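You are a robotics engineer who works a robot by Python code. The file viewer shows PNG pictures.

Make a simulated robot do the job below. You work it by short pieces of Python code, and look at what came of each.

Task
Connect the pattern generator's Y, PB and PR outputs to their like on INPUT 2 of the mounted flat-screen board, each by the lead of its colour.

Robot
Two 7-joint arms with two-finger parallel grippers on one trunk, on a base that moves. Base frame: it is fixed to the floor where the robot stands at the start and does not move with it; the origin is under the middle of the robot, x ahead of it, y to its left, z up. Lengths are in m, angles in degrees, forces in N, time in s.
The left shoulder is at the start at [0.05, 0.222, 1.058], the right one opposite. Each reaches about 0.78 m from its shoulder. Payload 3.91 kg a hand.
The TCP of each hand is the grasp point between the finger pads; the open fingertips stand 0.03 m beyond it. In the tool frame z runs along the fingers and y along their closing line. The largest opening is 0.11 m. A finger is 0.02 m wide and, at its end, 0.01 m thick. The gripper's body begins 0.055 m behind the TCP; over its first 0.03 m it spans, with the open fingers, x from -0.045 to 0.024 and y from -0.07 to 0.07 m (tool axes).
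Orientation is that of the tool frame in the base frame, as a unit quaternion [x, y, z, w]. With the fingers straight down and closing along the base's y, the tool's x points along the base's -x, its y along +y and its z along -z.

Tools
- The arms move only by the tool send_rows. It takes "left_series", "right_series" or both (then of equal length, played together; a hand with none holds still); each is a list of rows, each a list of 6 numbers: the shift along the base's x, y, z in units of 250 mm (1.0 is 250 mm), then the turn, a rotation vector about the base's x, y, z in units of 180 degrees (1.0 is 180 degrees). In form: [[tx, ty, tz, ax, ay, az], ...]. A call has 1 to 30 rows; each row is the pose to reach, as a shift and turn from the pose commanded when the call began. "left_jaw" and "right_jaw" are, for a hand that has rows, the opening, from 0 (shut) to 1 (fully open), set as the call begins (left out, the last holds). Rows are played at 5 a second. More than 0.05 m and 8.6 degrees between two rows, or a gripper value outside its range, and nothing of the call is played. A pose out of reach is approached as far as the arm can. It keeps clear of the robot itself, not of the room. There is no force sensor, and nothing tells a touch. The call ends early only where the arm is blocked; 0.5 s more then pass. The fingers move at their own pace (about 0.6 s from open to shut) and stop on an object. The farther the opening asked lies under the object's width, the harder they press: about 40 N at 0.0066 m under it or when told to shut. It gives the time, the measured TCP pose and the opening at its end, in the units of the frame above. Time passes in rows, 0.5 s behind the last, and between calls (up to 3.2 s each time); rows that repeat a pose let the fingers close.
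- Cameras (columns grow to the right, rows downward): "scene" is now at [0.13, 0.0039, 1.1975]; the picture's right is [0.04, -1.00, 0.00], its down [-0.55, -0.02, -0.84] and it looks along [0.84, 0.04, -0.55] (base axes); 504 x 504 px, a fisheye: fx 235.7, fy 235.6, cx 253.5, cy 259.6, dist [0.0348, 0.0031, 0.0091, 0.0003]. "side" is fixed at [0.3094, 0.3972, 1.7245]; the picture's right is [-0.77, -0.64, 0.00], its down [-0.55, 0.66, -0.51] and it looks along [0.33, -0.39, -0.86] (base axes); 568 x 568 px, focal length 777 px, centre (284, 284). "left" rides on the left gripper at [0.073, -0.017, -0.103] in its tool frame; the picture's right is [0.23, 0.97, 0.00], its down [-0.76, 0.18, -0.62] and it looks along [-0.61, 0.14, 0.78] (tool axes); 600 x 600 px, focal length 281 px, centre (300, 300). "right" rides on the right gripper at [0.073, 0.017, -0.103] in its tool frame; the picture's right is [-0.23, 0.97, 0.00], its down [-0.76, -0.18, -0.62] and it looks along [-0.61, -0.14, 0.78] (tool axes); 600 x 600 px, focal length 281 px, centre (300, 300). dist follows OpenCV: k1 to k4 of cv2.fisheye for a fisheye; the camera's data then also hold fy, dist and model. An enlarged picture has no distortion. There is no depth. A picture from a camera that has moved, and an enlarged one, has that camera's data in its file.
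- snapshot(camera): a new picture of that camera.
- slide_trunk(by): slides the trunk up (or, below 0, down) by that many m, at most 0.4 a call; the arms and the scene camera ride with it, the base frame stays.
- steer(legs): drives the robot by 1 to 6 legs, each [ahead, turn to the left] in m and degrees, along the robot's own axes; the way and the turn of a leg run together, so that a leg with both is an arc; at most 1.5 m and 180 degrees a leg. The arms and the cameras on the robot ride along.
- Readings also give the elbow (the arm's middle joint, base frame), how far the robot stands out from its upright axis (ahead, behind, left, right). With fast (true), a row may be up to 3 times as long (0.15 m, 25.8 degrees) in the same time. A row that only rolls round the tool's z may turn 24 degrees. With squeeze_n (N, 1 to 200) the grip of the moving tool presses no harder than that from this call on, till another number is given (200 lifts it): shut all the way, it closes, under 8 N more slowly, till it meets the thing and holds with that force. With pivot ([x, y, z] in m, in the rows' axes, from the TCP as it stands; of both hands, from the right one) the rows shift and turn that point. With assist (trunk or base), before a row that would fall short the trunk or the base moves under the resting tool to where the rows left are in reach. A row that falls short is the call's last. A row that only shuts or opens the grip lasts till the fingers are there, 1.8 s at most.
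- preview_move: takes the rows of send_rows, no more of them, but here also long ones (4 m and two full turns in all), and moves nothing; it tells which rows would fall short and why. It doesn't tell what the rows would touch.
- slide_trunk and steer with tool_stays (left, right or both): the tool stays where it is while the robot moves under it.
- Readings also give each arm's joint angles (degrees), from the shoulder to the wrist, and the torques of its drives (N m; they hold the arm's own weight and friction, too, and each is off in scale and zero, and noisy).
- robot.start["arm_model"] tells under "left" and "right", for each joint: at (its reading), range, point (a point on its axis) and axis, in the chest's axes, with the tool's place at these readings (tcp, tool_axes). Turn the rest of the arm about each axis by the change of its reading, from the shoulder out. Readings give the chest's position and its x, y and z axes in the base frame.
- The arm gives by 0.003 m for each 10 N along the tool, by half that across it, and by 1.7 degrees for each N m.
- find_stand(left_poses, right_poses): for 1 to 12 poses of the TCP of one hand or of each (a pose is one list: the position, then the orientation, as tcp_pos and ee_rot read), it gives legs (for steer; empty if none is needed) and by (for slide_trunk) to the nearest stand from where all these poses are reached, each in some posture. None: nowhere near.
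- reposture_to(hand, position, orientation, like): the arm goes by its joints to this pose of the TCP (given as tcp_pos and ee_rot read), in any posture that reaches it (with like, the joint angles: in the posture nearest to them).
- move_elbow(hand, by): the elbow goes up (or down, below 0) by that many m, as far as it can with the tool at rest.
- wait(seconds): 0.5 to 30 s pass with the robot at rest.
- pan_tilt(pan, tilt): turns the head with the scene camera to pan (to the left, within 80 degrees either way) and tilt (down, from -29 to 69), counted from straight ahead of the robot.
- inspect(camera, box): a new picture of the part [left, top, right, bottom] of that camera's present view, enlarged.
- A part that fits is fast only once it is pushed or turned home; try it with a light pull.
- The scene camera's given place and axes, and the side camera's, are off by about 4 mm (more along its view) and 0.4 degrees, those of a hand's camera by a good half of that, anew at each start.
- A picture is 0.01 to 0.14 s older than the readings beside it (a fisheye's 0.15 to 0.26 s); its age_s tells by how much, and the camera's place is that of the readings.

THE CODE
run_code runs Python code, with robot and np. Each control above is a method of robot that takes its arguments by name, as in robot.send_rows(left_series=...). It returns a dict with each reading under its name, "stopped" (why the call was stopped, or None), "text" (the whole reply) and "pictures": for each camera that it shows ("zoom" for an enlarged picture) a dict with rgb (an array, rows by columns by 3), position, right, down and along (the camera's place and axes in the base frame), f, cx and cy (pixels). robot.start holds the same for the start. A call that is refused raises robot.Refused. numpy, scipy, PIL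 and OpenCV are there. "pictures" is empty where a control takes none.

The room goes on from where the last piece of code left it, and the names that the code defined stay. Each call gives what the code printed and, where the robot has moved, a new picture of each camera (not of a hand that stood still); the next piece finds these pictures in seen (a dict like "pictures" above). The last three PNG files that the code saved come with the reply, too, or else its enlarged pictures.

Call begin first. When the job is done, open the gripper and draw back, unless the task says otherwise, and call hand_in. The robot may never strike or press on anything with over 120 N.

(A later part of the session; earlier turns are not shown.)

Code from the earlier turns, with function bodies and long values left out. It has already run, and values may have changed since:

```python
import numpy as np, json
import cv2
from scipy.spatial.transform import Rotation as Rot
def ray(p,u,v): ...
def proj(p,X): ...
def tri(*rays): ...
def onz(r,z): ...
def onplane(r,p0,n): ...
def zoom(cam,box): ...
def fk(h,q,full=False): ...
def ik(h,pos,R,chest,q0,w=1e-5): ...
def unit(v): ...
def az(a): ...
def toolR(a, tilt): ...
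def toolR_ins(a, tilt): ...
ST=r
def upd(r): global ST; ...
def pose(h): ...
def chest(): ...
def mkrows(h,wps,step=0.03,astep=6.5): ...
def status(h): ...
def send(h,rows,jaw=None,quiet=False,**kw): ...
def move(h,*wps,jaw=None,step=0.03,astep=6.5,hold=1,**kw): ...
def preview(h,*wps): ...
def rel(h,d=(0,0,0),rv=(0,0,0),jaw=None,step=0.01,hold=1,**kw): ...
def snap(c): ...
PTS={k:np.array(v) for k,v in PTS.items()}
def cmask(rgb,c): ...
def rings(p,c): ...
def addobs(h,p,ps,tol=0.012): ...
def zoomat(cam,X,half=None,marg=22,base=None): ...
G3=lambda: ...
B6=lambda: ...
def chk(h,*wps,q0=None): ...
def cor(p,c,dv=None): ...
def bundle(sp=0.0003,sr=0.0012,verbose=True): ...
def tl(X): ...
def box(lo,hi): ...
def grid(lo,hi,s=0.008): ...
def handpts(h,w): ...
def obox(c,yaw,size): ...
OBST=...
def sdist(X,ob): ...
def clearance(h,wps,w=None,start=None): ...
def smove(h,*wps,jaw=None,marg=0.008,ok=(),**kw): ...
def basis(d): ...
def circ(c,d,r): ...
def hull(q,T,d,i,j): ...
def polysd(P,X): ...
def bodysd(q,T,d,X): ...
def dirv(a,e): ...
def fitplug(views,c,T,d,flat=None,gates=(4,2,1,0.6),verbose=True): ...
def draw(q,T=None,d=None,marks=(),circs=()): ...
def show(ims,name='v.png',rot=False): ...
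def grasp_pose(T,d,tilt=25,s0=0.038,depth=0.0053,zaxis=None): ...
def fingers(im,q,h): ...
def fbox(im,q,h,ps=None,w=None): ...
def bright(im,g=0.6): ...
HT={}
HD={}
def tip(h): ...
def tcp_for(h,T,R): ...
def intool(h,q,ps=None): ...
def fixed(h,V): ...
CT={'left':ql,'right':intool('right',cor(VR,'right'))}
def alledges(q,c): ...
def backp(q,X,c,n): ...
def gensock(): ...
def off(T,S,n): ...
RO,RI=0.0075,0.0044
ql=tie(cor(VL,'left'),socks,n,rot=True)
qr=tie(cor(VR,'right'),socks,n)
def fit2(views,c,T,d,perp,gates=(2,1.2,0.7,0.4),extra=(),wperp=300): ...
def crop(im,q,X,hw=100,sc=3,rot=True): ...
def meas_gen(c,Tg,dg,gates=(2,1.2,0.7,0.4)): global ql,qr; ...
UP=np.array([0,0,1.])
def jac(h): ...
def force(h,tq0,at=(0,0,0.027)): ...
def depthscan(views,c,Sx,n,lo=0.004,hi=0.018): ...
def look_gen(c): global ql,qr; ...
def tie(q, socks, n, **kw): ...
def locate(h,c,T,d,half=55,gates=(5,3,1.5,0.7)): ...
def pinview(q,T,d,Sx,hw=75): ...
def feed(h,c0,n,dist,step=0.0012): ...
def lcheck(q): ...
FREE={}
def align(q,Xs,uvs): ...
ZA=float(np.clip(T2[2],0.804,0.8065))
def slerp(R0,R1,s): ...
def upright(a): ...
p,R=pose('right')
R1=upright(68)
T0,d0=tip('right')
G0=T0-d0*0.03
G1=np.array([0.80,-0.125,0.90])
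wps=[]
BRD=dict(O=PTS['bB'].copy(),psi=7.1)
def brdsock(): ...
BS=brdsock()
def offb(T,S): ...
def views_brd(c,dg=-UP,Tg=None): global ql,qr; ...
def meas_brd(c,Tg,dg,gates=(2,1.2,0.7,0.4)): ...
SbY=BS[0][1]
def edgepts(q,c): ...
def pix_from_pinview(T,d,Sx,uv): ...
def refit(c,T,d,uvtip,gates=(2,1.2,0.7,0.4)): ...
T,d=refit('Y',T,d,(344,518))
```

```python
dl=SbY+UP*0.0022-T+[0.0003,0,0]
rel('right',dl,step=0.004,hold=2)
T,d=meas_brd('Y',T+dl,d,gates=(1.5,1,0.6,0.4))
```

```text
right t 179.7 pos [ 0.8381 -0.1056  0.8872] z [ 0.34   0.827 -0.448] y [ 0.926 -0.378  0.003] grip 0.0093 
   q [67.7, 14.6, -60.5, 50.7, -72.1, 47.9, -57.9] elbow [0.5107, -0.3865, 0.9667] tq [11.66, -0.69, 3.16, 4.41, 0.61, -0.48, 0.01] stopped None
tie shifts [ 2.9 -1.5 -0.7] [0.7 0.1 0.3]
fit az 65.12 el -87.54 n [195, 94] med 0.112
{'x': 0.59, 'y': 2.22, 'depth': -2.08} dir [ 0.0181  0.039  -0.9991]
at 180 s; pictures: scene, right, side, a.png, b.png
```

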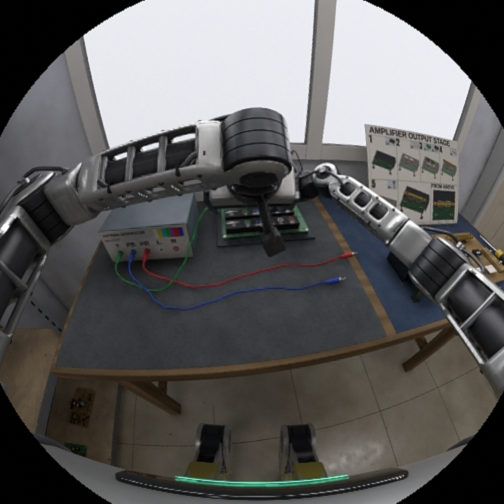

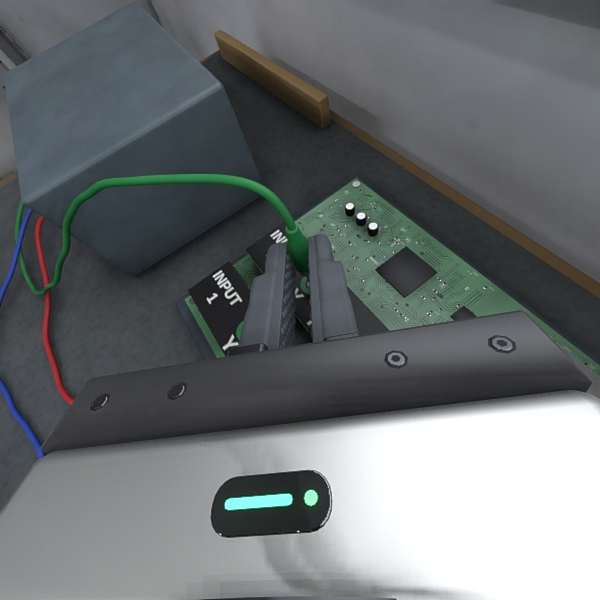

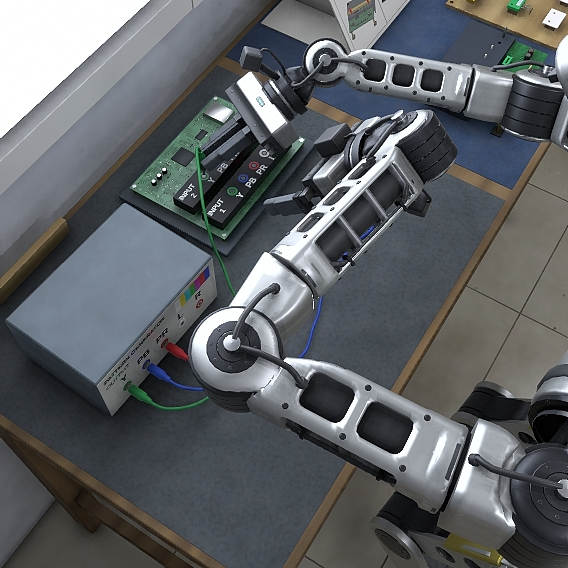

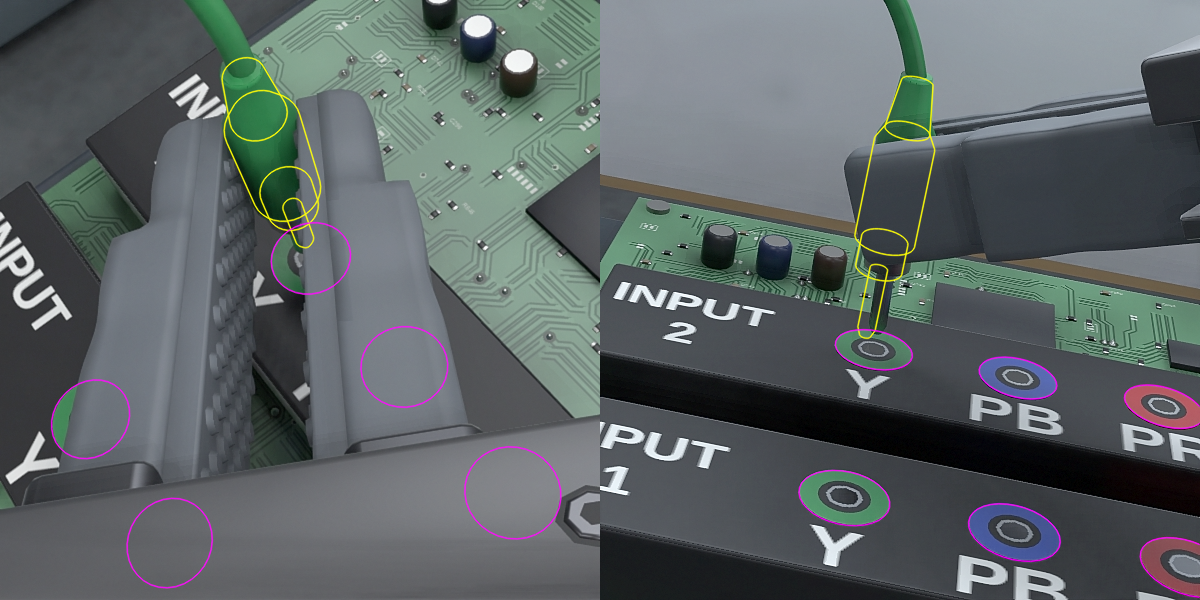

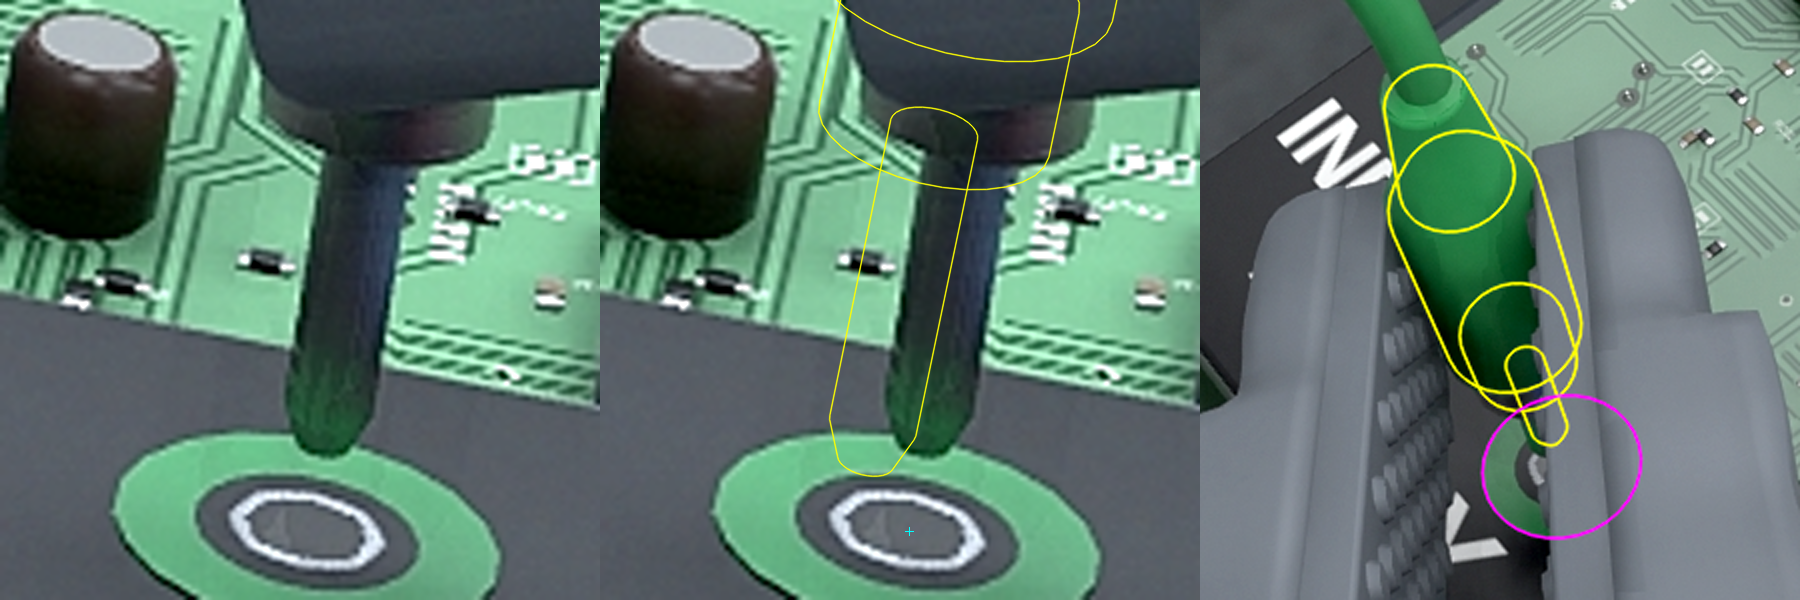

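```python
T,d=refit('Y',T,d,(326,445))
```

```text
tip on the finger midplane {'x': -0.49, 'y': -0.14, 'depth': -3.89}
fit az -0.36 el -89.0 n [200, 80] med 0.073
{'x': 0.51, 'y': 0.04, 'depth': -3.34} dir [ 0.0175 -0.0001 -0.9998]
at 180 s; pictures: b.png
```

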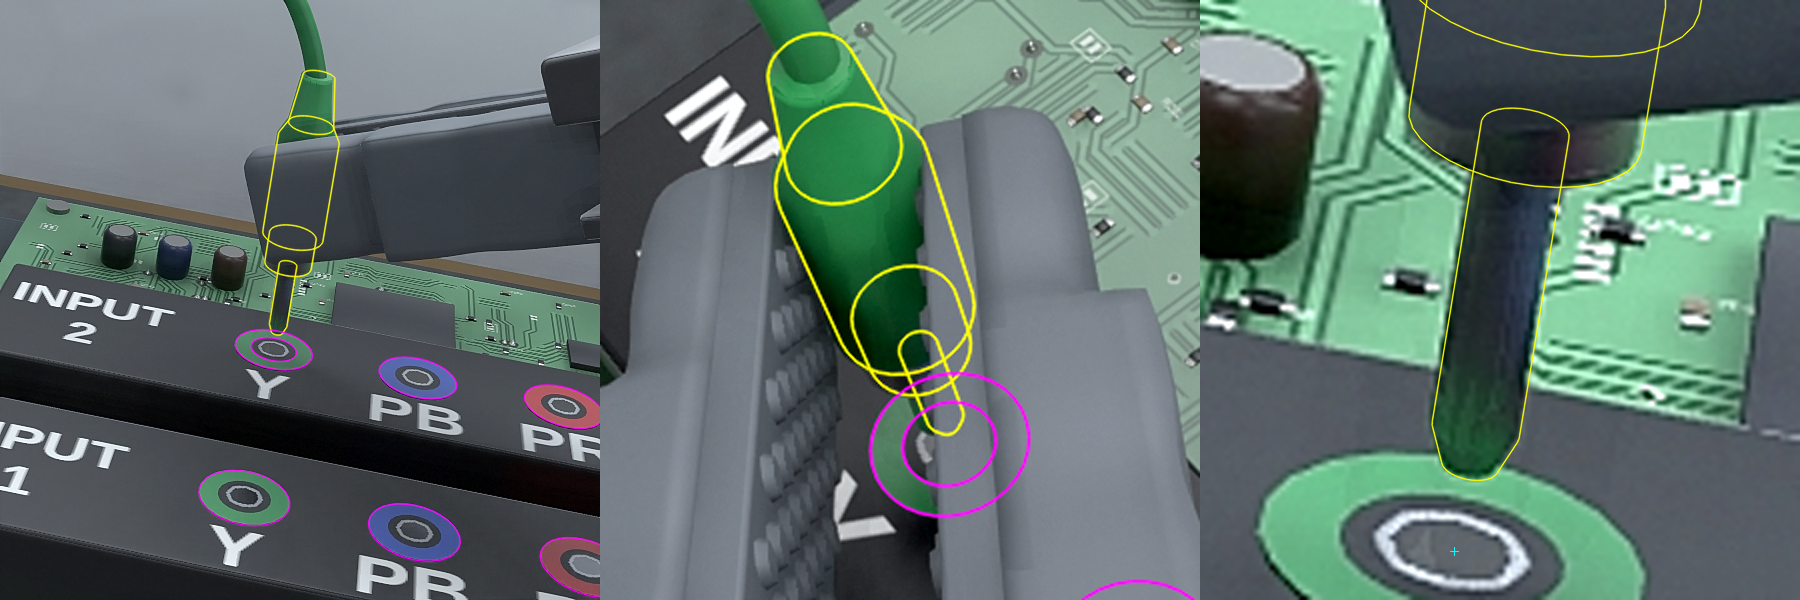

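```python
TQR=np.array(ST['right_joint torques'])
feed('right',np.array([-0.0003,0,0]),-UP,0.0063)
def look_brd(c,depth):
    Sx,yy=views_brd(c,-UP,None)
    s=depthscan([ql],c,Sx,-UP,lo=max(-0.002,depth-0.007),hi=min(0.017,depth+0.005))
    T=Sx-UP*s;print('depth about',round(s*1000,1),'force',force('right',TQR),'tcp',pose('right')[0],'grip',ST['right_grip_width'])
    show([bright(draw(ql,T,-UP),0.8)[::-1,::-1],bright(pinview(ql,Sx,-UP,Sx,hw=60)['rgb'],0.8)[::-1,::-1],crop(draw(qr,T,-UP),qr,T+UP*0.022,hw=150,sc=2,rot=False)],'b.png')
    return s
s=look_brd('Y',0.003)
```

```text
right t 181.6 pos [ 0.8382 -0.1054  0.8801] z [ 0.343  0.828 -0.443] y [ 0.925 -0.38   0.005] grip 0.0093 
   q [67.0, 14.4, -60.3, 50.4, -72.0, 47.4, -58.9] elbow [0.5116, -0.3831, 0.9639] tq [10.54, -1.51, 2.44, 4.05, 0.48, 0.09, -0.03] stopped None
tie shifts [ 2.8 -1.4 -0.7] [ 1.4 -1.4  0.4]
depth about 3.5 force [-1.9  0.  -1.7] tcp [ 0.8382 -0.1054  0.8801] grip 0.0093
at 182 s; pictures: scene, right, side, b.png
```

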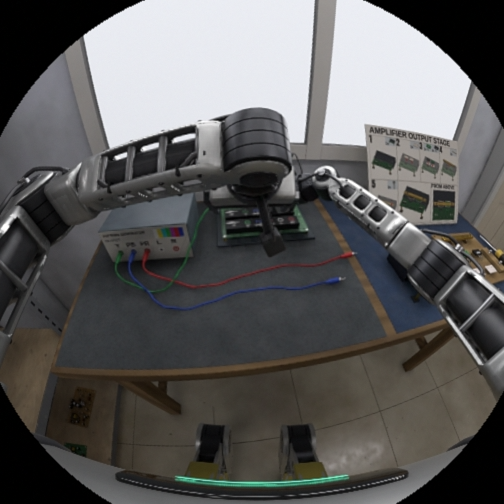

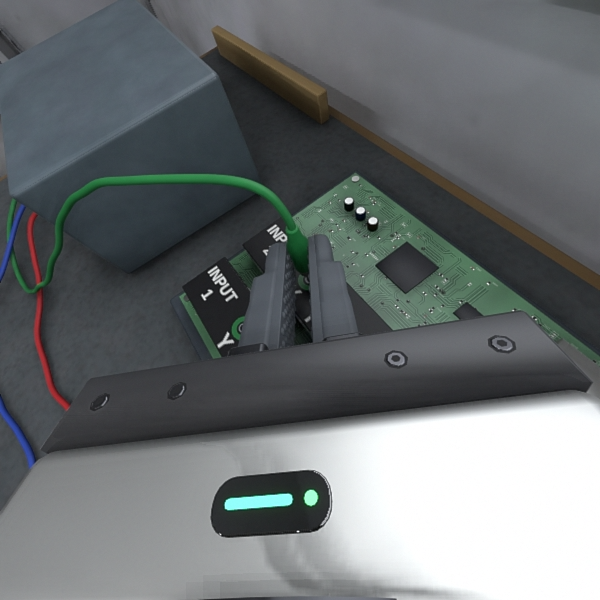

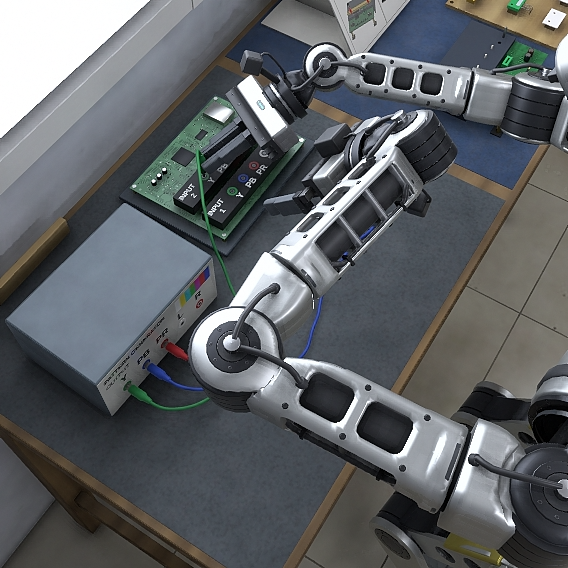

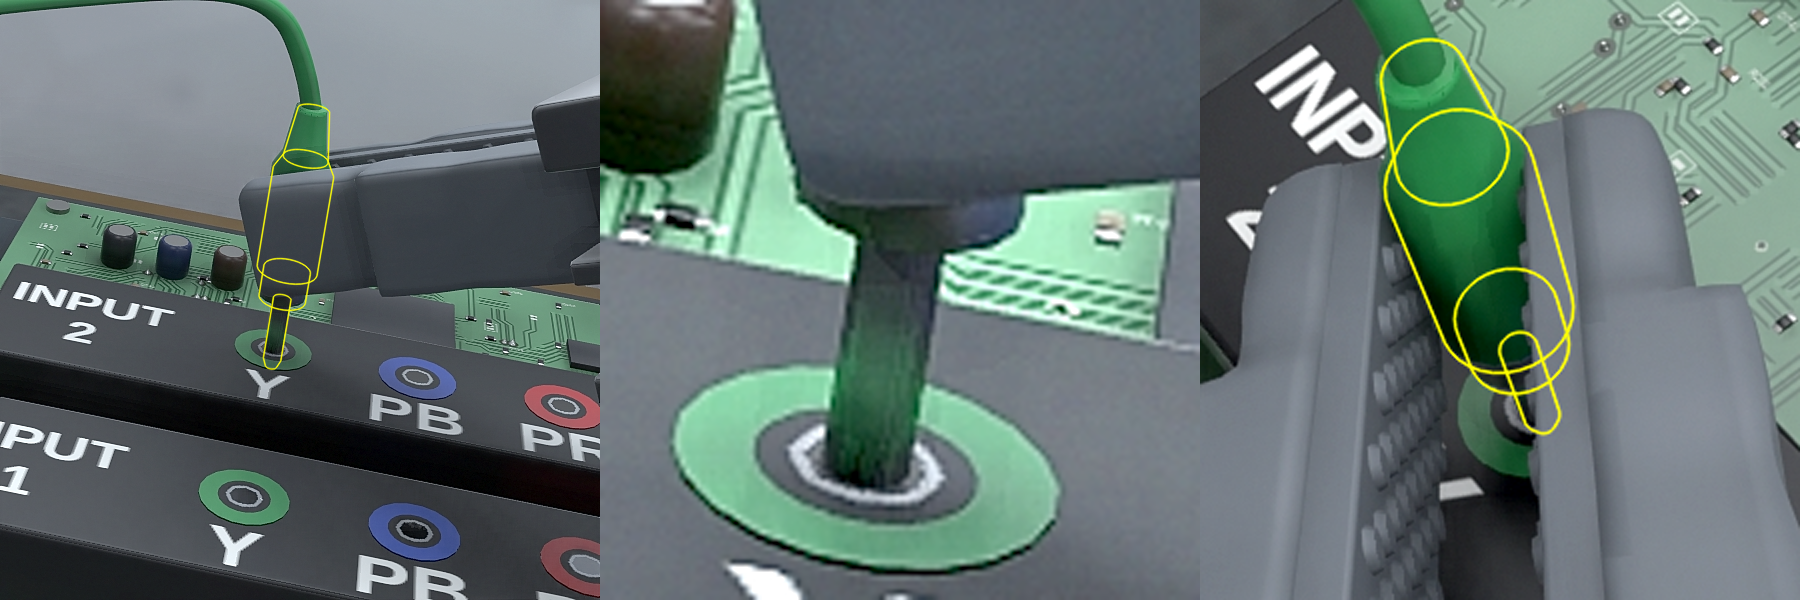

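```python
BK=-az(68)
rel('right',-UP*0.011+BK*0.0006,step=0.0015,hold=2)
s=look_brd('Y',0.011);F=force('right',TQR)
if s>0.007 and -F[2]<15:
    rel('right',-UP*0.007+BK*0.0005,step=0.0012,hold=2)
    s=look_brd('Y',0.014)
```

```text
right t 183.7 pos [ 0.8379 -0.1054  0.8744] z [ 0.345  0.832 -0.434] y [ 0.924 -0.381  0.005] grip 0.0093 
   q [66.2, 13.9, -59.7, 49.2, -71.3, 47.3, -60.9] elbow [0.5099, -0.3839, 0.9566] tq [7.98, -0.38, 0.58, 2.84, -0.05, 0.37, 0.01] stopped None
tie shifts [ 2.8 -3.  -0.5] [-0.4 -0.1 -0.6]
depth about 10.0 force [-1.4 -0.3 -6. ] tcp [ 0.8379 -0.1054  0.8744] grip 0.0093
right t 185.4 pos [ 0.8367 -0.1057  0.8689] z [ 0.347  0.833 -0.431] y [ 0.924 -0.382  0.007] grip 0.0093 
   q [65.5, 13.8, -59.5, 49.0, -71.1, 46.9, -61.8] elbow [0.5098, -0.3824, 0.9567] tq [7.04, -1.1, 0.16, 2.17, -0.16, 0.71, 0.02] stopped None
tie shifts [ 2.4 -2.8 -0.4] [ 1.1  0.3 -0.6]
depth about 15.5 force [-2.3 -0.1 -7.5] tcp [ 0.8367 -0.1057  0.8689] grip 0.0093
at 185 s; pictures: scene, right, side, b.png
```

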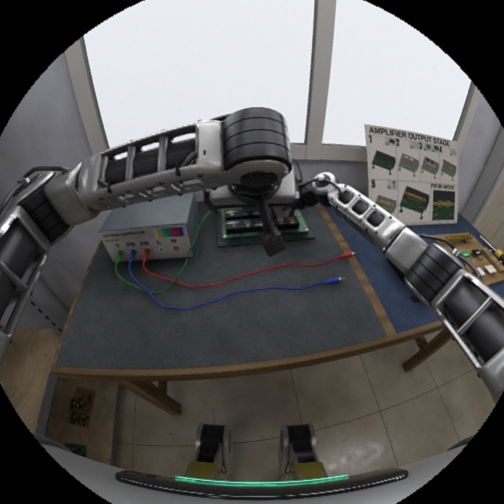

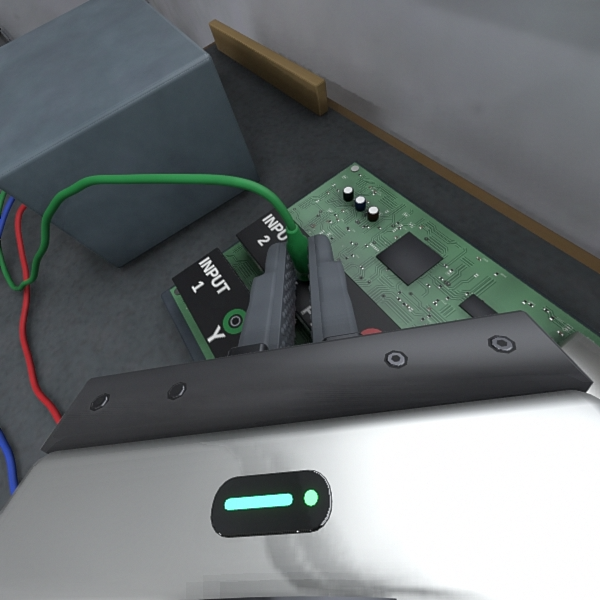

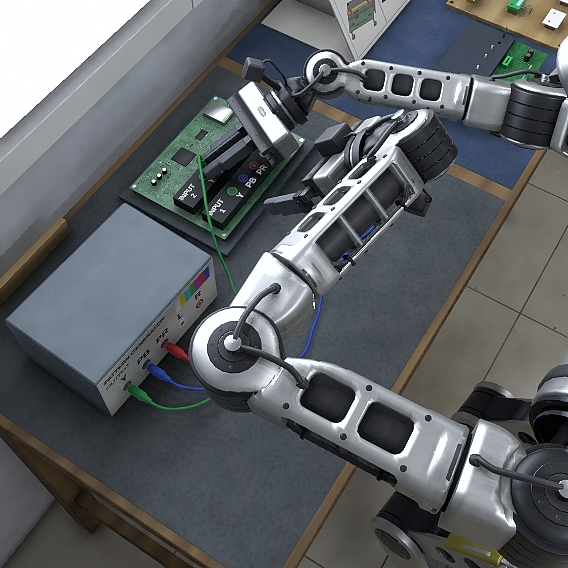

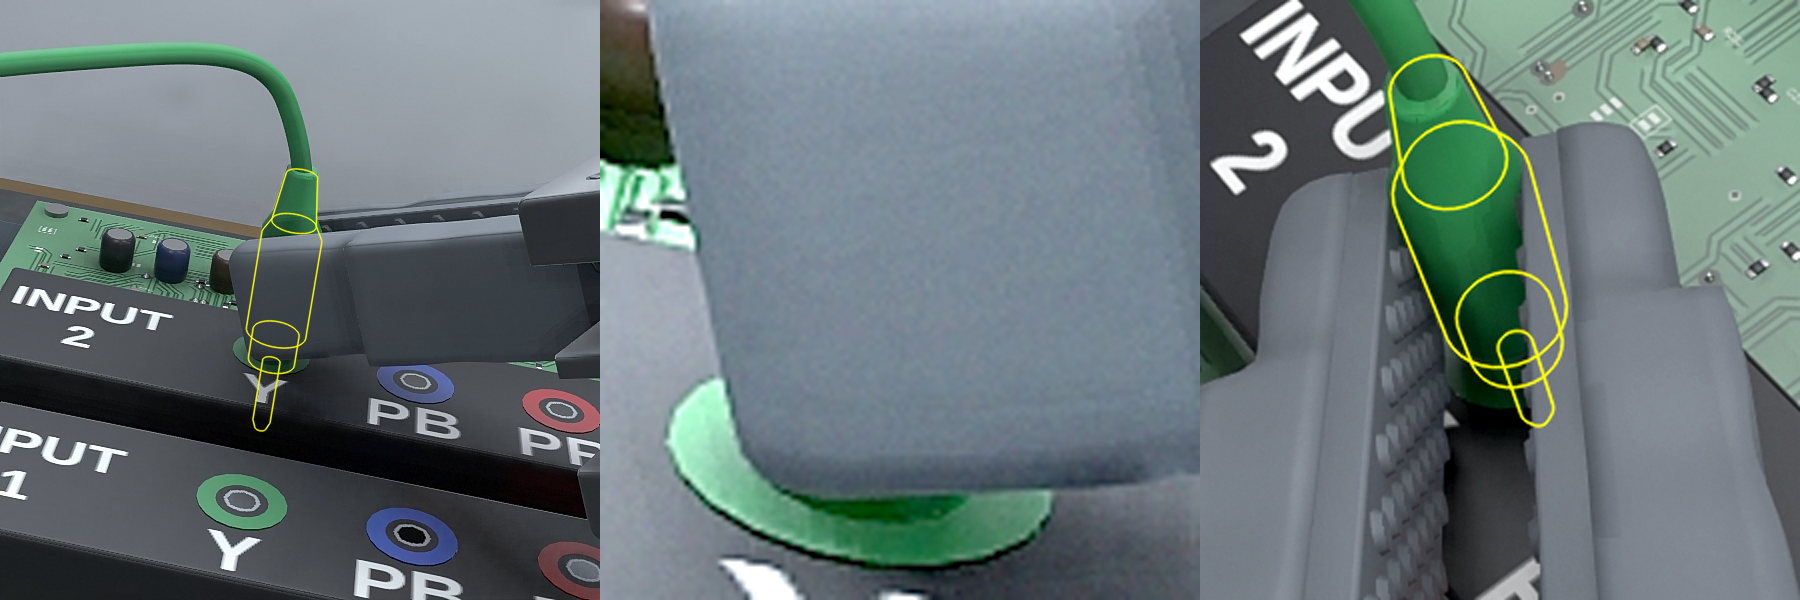

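```python
rel('right',-UP*0.003,step=0.001,hold=2,quiet=True)
s=look_brd('Y',0.014)
rel('right',UP*0.0115-BK*0.001,step=0.002,hold=2,quiet=True)
s=look_brd('Y',0.014)
```

```text
tie shifts [ 2.2 -3.  -0.3] [ 0.  -0.5 -0.4]
depth about 15.5 force [ -2.4  -1.8 -10.1] tcp [ 0.8366 -0.1058  0.8687] grip 0.0093
tie shifts [ 0.5 -3.  -0.1] [-0.9  0.5  0.5]
depth about 14.5 force [-3.2 -0.1 -0.1] tcp [ 0.8369 -0.1053  0.8692] grip 0.0093
at 188 s; pictures: scene, side, b.png
```

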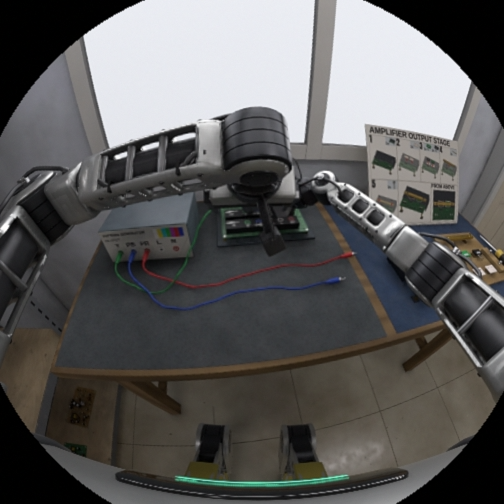

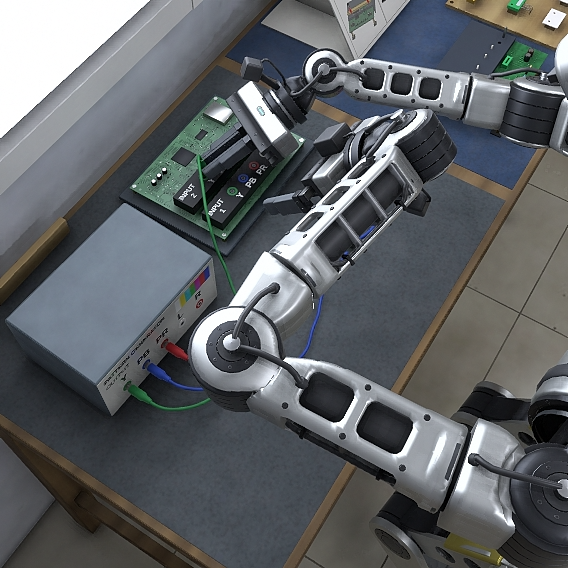

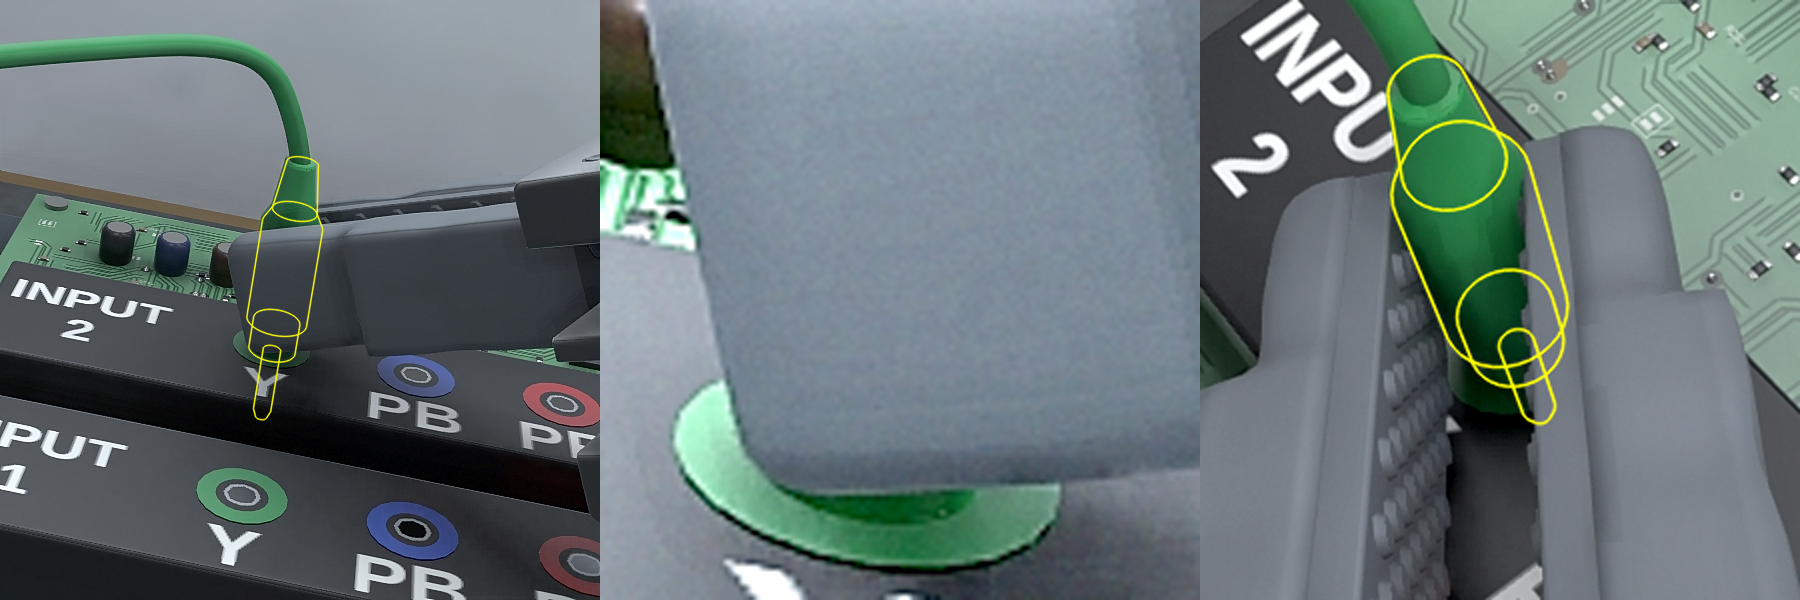

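```python
rel('right',UP*0.003+[0.0006,0,0],step=0.001,hold=2,quiet=True);print('pull',force('right',TQR),pose('right')[0])
rel('right',-UP*0.0135+BK*0.0005,step=0.002,hold=2,quiet=True);print('push',force('right',TQR),pose('right')[0])
rel('right',UP*0.010-BK*0.0005,step=0.003,hold=1,quiet=True);print('neutral',force('right',TQR),pose('right')[0])
rel('right',jaw=0.24,hold=3,quiet=True)
p,R=pose('right')
rel('right',-R[:,2]*0.04+UP*0.008,step=0.01,hold=1)
def seated(c):
    Sx,yy=views_brd(c,-UP,None)
    T,d=fit2([ql,qr],c,Sx-UP*0.014,-UP,yy,gates=(1.5,1,0.6,0.4),wperp=30);print(offb(T,Sx),'dir',d)
    show([bright(draw(ql,T,d),0.8)[::-1,::-1],bright(pinview(ql,Sx,-UP,Sx,hw=60)['rgb'],0.8)[::-1,::-1],draw(qr,T,d)],'b.png')
seated('Y')
```

```text
pull [-3.9 -0.2  3. ] [ 0.8386 -0.104   0.8692]
push [-2.7 -1.7 -9.1] [ 0.8377 -0.1051  0.8681]
neutral [-2.4 -2.4  2.9] [ 0.8381 -0.1037  0.8715]
right t 196.4 pos [ 0.8247 -0.14    0.8965] z [ 0.34   0.827 -0.448] y [ 0.926 -0.378  0.003] grip 0.0264 
   q [66.6, 21.9, -60.1, 59.2, -71.9, 49.0, -55.0] elbow [0.5002, -0.4238, 0.9651] tq [10.52, -0.09, 3.83, 4.06, 0.7, -0.4, -0.1] stopped None
tie shifts [ 0.9 -2.9 -0.3] [-0.  -1.6  0.6]
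fit az 159.53 el -89.64 n [154, 252] med 0.125
{'x': -0.02, 'y': 0.48, 'depth': 14.79} dir [-0.0058  0.0022 -1.    ]
at 196 s; pictures: scene, right, side, b.png
```

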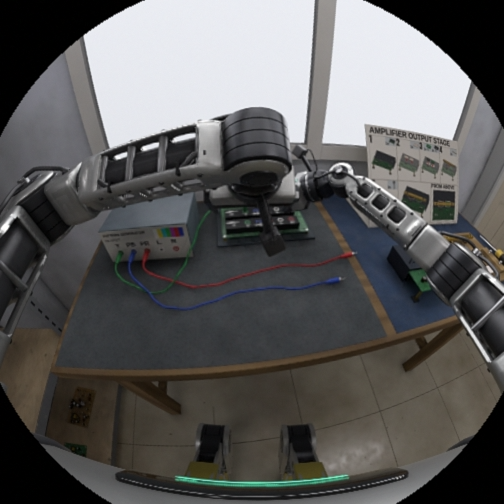

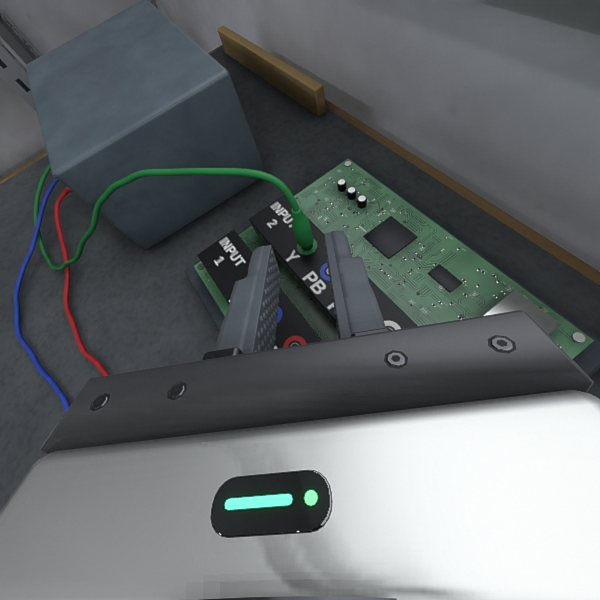

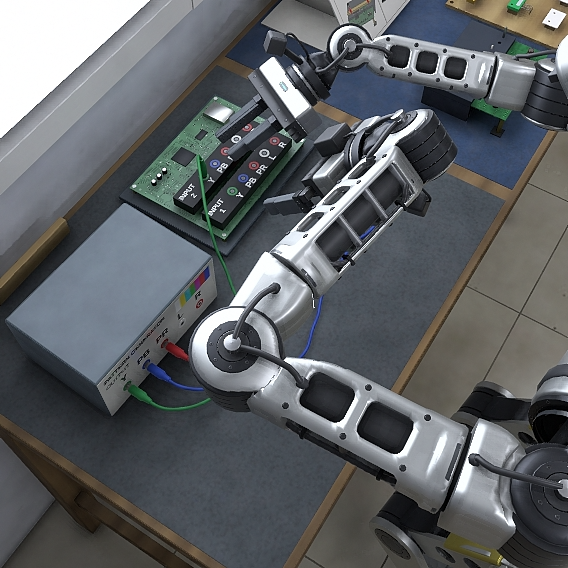

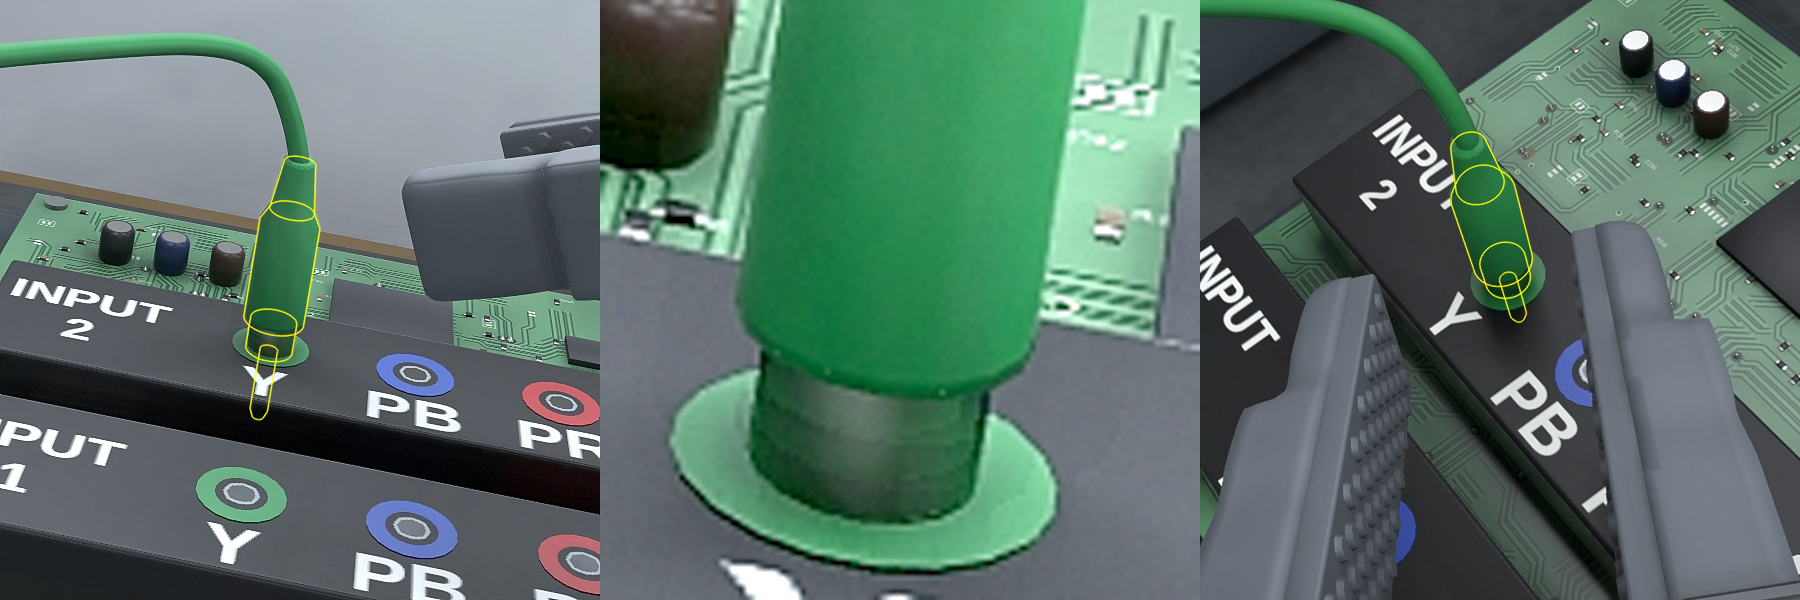

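```python
wl=((0.53,-0.05,0.94),toolR(-50,50))
preview('left',((0.58,-0.07,0.98),toolR(-20,45)),wl)
smove('left',((0.58,-0.07,0.98),toolR(-20,45)),wl)
T,d=FREE['B'];T=T.copy();T[2]=ZA
gp,gR=grasp_pose(T,d,tilt=26,s0=0.0385,depth=0.0054)
p,R=pose('right')
wps=[((0.79,-0.19,0.93),R),((0.70,-0.25,0.93),slerp(R,gR,0.55)),(gp+[0,0,0.06],gR),(gp+[0,0,0.02],gR)]
preview('right',*wps)
smove('right',*wps,hold=2,jaw=0.26)
T,d,im=locate('right','B',T,d,gates=(6,3,1.5,0.7))
V3=zoomat('left',T-d*0.03+UP*0.01,half=50)
show([im,bright(V3['rgb'])[::-1,::-1]],'a.png')
```

```text
left hand would fall short: row 6, 7 (row 6: joint 4 at its end (1 is at the shoulder); short by 0.015 m and 7.0 degrees; the last pose is in reach with the trunk moved by -0.1 m; with assist the robot looks for a place from which the rows are in reach)
clear {}
left t 198.2 pos [ 0.5542 -0.0608  0.9602] z [ 0.598 -0.435 -0.673] y [ 0.584  0.812 -0.007] grip 0.1096 
   q [80.9, 42.6, -76.8, 143.8, 48.5, -78.9, 66.5] elbow [0.4773, 0.3011, 1.0413] tq [8.48, -0.19, 5.37, 0.2, -0.71, 0.14, 0.08] stopped None
every row is in reach
clear {'table': (0.0188, 'finger'), 'jacks': (0.0369, 'finger')}
right t 202.7 pos [ 0.631  -0.2608  0.85  ] z [ 0.092 -0.427 -0.9  ] y [0.979 0.204 0.004] grip 0.0284 
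   q [96.9, 25.4, -108.0, 100.5, -98.9, 96.9, -28.0] elbow [0.5127, -0.4387, 1.0988] tq [8.63, 0.14, 4.14, -0.47, 0.05, 0.26, -0.04] stopped None
tip [ 0.6422 -0.3057  0.8059] dir [ 0.2001 -0.9798 -0.0002] az -78.5 n [186] med 0.037
on table plane [ 0.6423 -0.3066  0.8052]
at 203 s; pictures: scene, right, left, side, a.png
```

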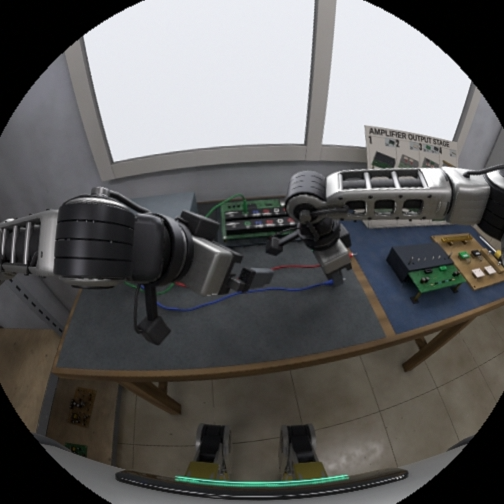

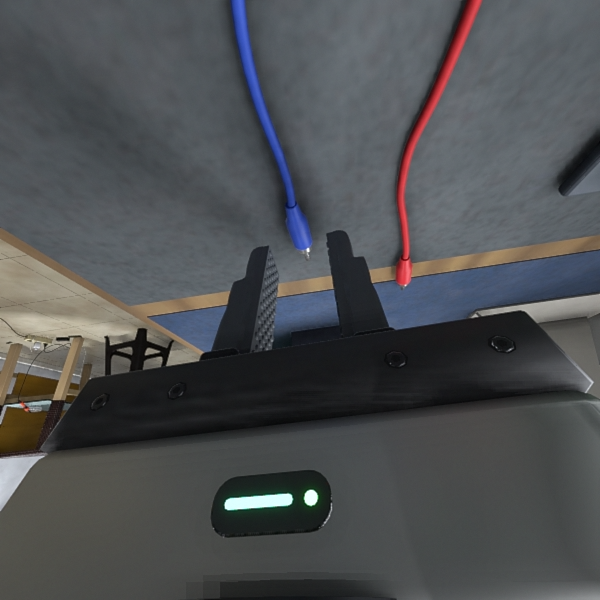

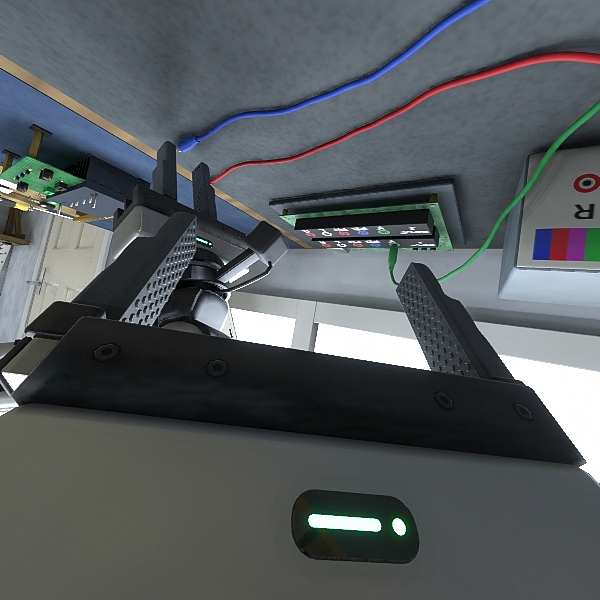

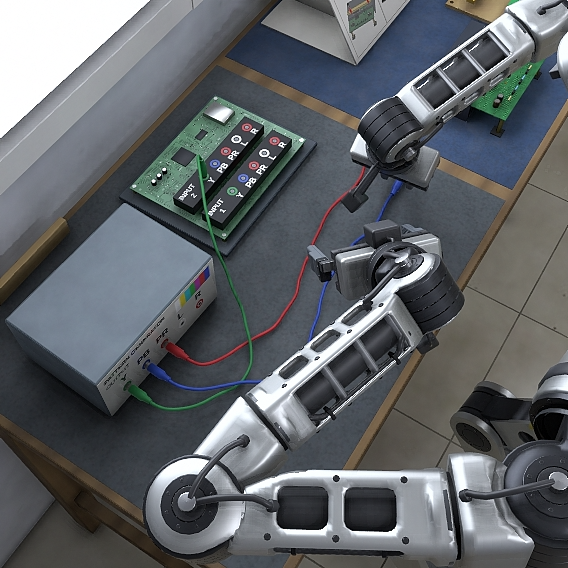

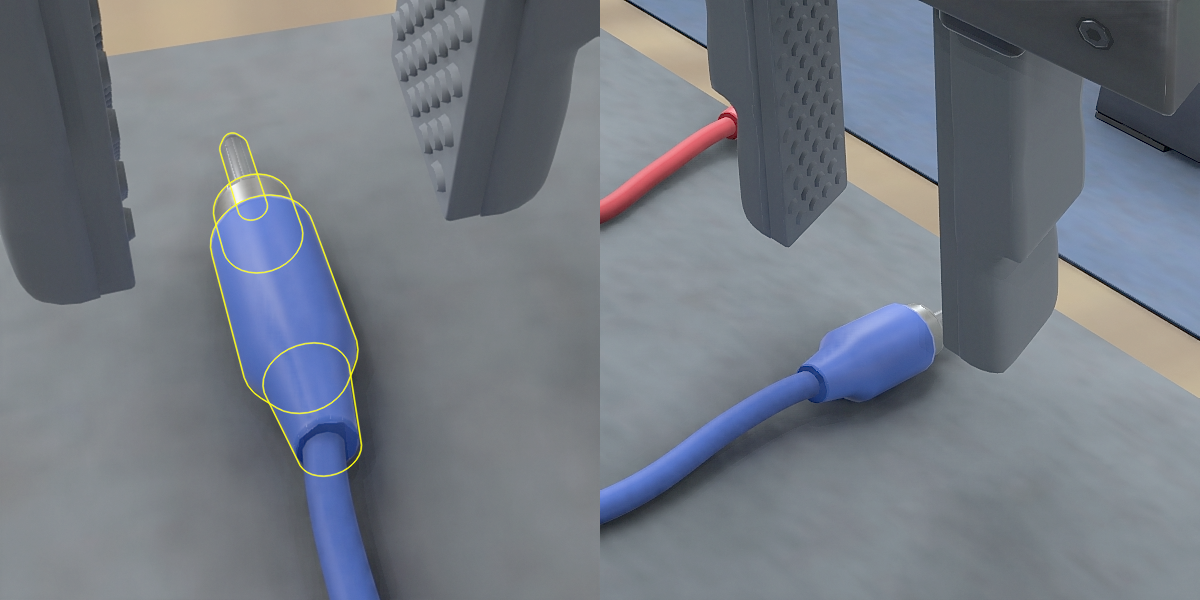

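```python
def pick_right(c,T,d,V3,corners):
    p,R=pose('right');w=ST['right_grip_width']/2+0.0007
    Xc=[p+R@[0.0093,s*w,0.0293] for s in(1,-1)]
    qa=align(cor(V3,'left'),Xc,[(600-u,600-v) for u,v in corners])
    qb=cor(zoomat('right',T-d*0.027,half=55),'right')
    T,d=fitplug([qa,qb],c,T,d,flat=0,gates=(2.5,1.5,0.8,0.4));d=unit([d[0],d[1],0])
    assert 0.8035<T[2]<0.808
    gp,gR=grasp_pose(T,d,tilt=26,s0=0.039,depth=0.0054)
    rel('right',gp-p+UP*0.004,step=0.006,hold=1,quiet=True)
    for i in range(2):
        p,R=pose('right')
        if np.linalg.norm(gp-p)>0.0009: rel('right',gp-p,step=0.003,hold=2,quiet=True)
    p,R=pose('right');print('corner',p+R@[0.01,0,0.03],'off',gp-p)
    V3=zoomat('left',T-d*0.03+UP*0.01,half=50)
    rel('right',jaw=0.0,hold=6)
    p,R=pose('right')
    HT['right']=R.T@(T-p);HT['right'][1]=0;HD['right']=R.T@d;HD['right'][1]=0;HD['right']=unit(HD['right']);print(HT['right'],HD['right'])
    V4=zoomat('left',T-d*0.03+UP*0.01,half=50);V1=zoomat('right',T-d*0.027,half=55)
    show([bright(V)[::-1,::-1] for V in (V3['rgb'],V4['rgb'],draw(cor(V1,'right'),*tip('right')))],'a.png')
    smove('right',(p+[0,0.004,0.04],R),step=0.01,ok=('table',))
pick_right('B',T,d,V3,[(188,246),(344,347)])
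```

```text
align [-0.56 -0.93  0.84]
tip [ 0.6422 -0.3078  0.8042] dir [ 0.1973 -0.9803  0.0111] az -78.6 n [254, 176] med 0.132
corner [ 0.6356 -0.2676  0.7997] off [-0.0009 -0.0018 -0.0009]
right t 207.0 pos [ 0.6324 -0.2645  0.8307] z [ 0.095 -0.424 -0.901] y [0.978 0.206 0.006] grip 0.0097 
   q [94.9, 25.7, -109.2, 99.9, -101.0, 95.0, -28.0] elbow [0.5128, -0.4382, 1.0872] tq [8.17, 0.22, 2.95, -1.17, -0.2, -0.1, 0.0] stopped None
[-0.0285  0.      0.0432] [-0.9008  0.      0.4342]
clear {'table': (0.0062, 'finger')}
right t 208.4 pos [ 0.632  -0.2635  0.8705] z [ 0.096 -0.422 -0.901] y [0.978 0.207 0.008] grip 0.0097 
   q [98.7, 26.3, -106.5, 101.2, -97.4, 98.6, -28.9] elbow [0.5116, -0.4426, 1.108] tq [9.22, -0.72, 4.0, -1.38, 0.06, 0.36, -0.02] stopped None
at 208 s; pictures: scene, right, side, a.png
```

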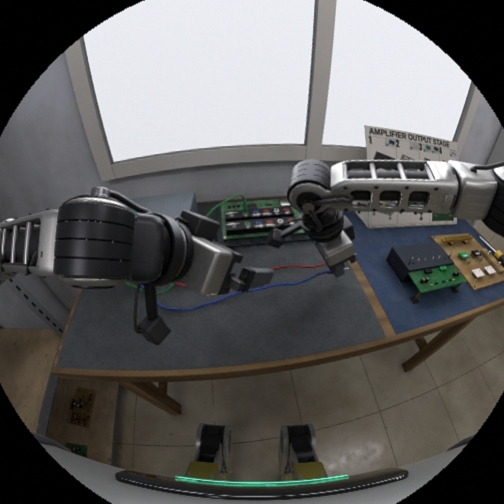

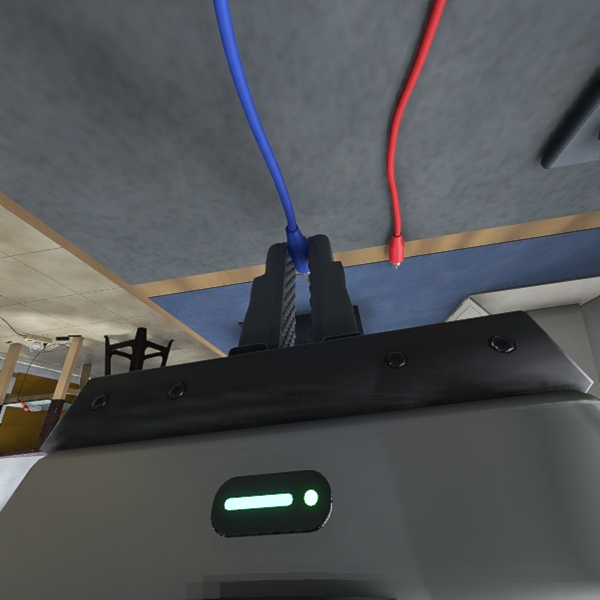

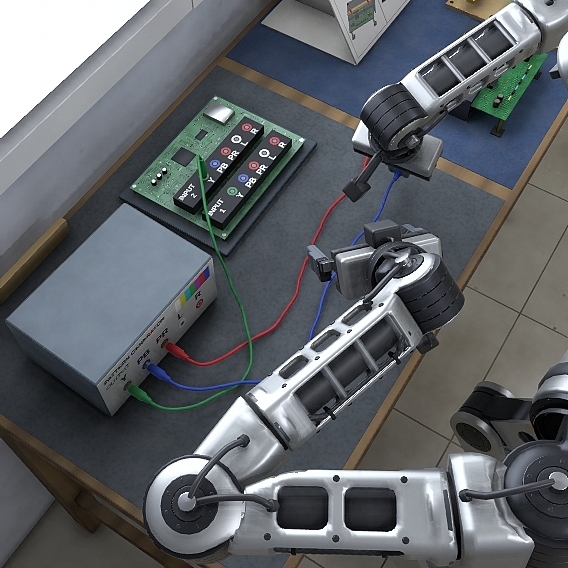

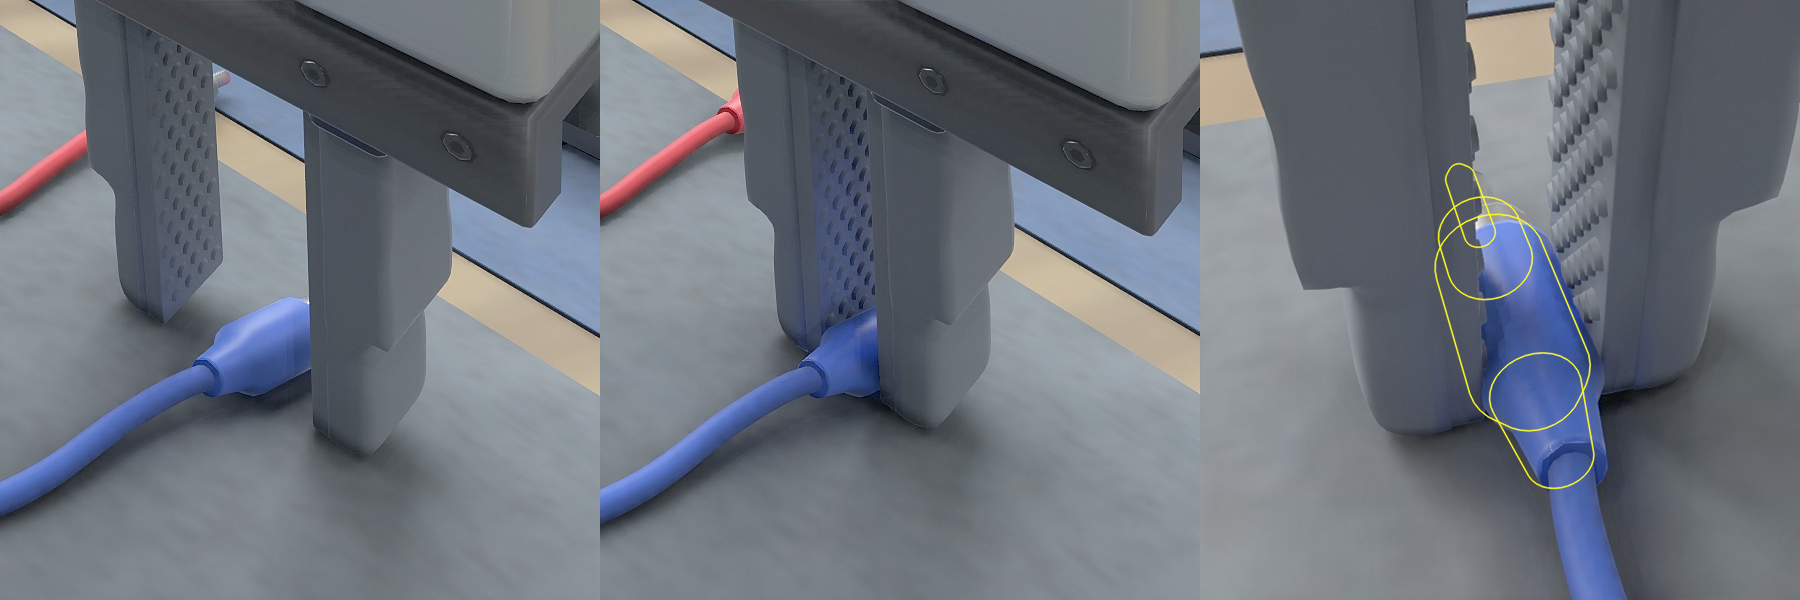

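```python
OBST['gplug']=obox(SbY+UP*0.03,7,(0.012,0.012,0.06))
smove('left',((0.59,-0.03,1.01),toolR(-15,43)))
SbB=BS[1][1]
p,R=pose('right');R1=upright(68);T0,d0=tip('right')
G0=T0-d0*0.03;G1=np.array([0.80,-0.15,0.90])
wps=[]
for s in (0.33,0.66,1.0):
    Rs=slerp(R,R1,s);G=G0+(G1-G0)*s+UP*0.015*np.sin(np.pi*s)
    wps.append(tcp_for('right',G+Rs@HD['right']*0.03,Rs))
preview('right',*wps)
smove('right',*wps,step=0.012,astep=4.5,hold=1)
```

```text
clear {'hand': (0.0236, 'finger')}
left t 209.8 pos [ 0.5897 -0.029   1.0098] z [ 0.661 -0.176 -0.729] y [0.259 0.966 0.002] grip 0.1096 
   q [89.9, 37.5, -71.0, 135.2, 60.5, -96.4, 77.2] elbow [0.4931, 0.2823, 1.076] tq [9.82, -0.98, 6.14, -1.14, -0.61, 0.05, 0.06] stopped None
every row is in reach
clear {'hand': (0.0191, 'cam')}
right t 214.6 pos [ 0.7906 -0.1723  0.9159] z [ 0.33   0.838 -0.435] y [ 0.929 -0.369 -0.007] grip 0.0097 
   q [70.1, 34.2, -69.7, 72.9, -61.9, 44.0, -53.0] elbow [0.4832, -0.4774, 0.9885] tq [10.37, 0.07, 4.47, 2.41, 0.53, -0.45, -0.01] stopped None
at 215 s; pictures: scene, right, left, side
```

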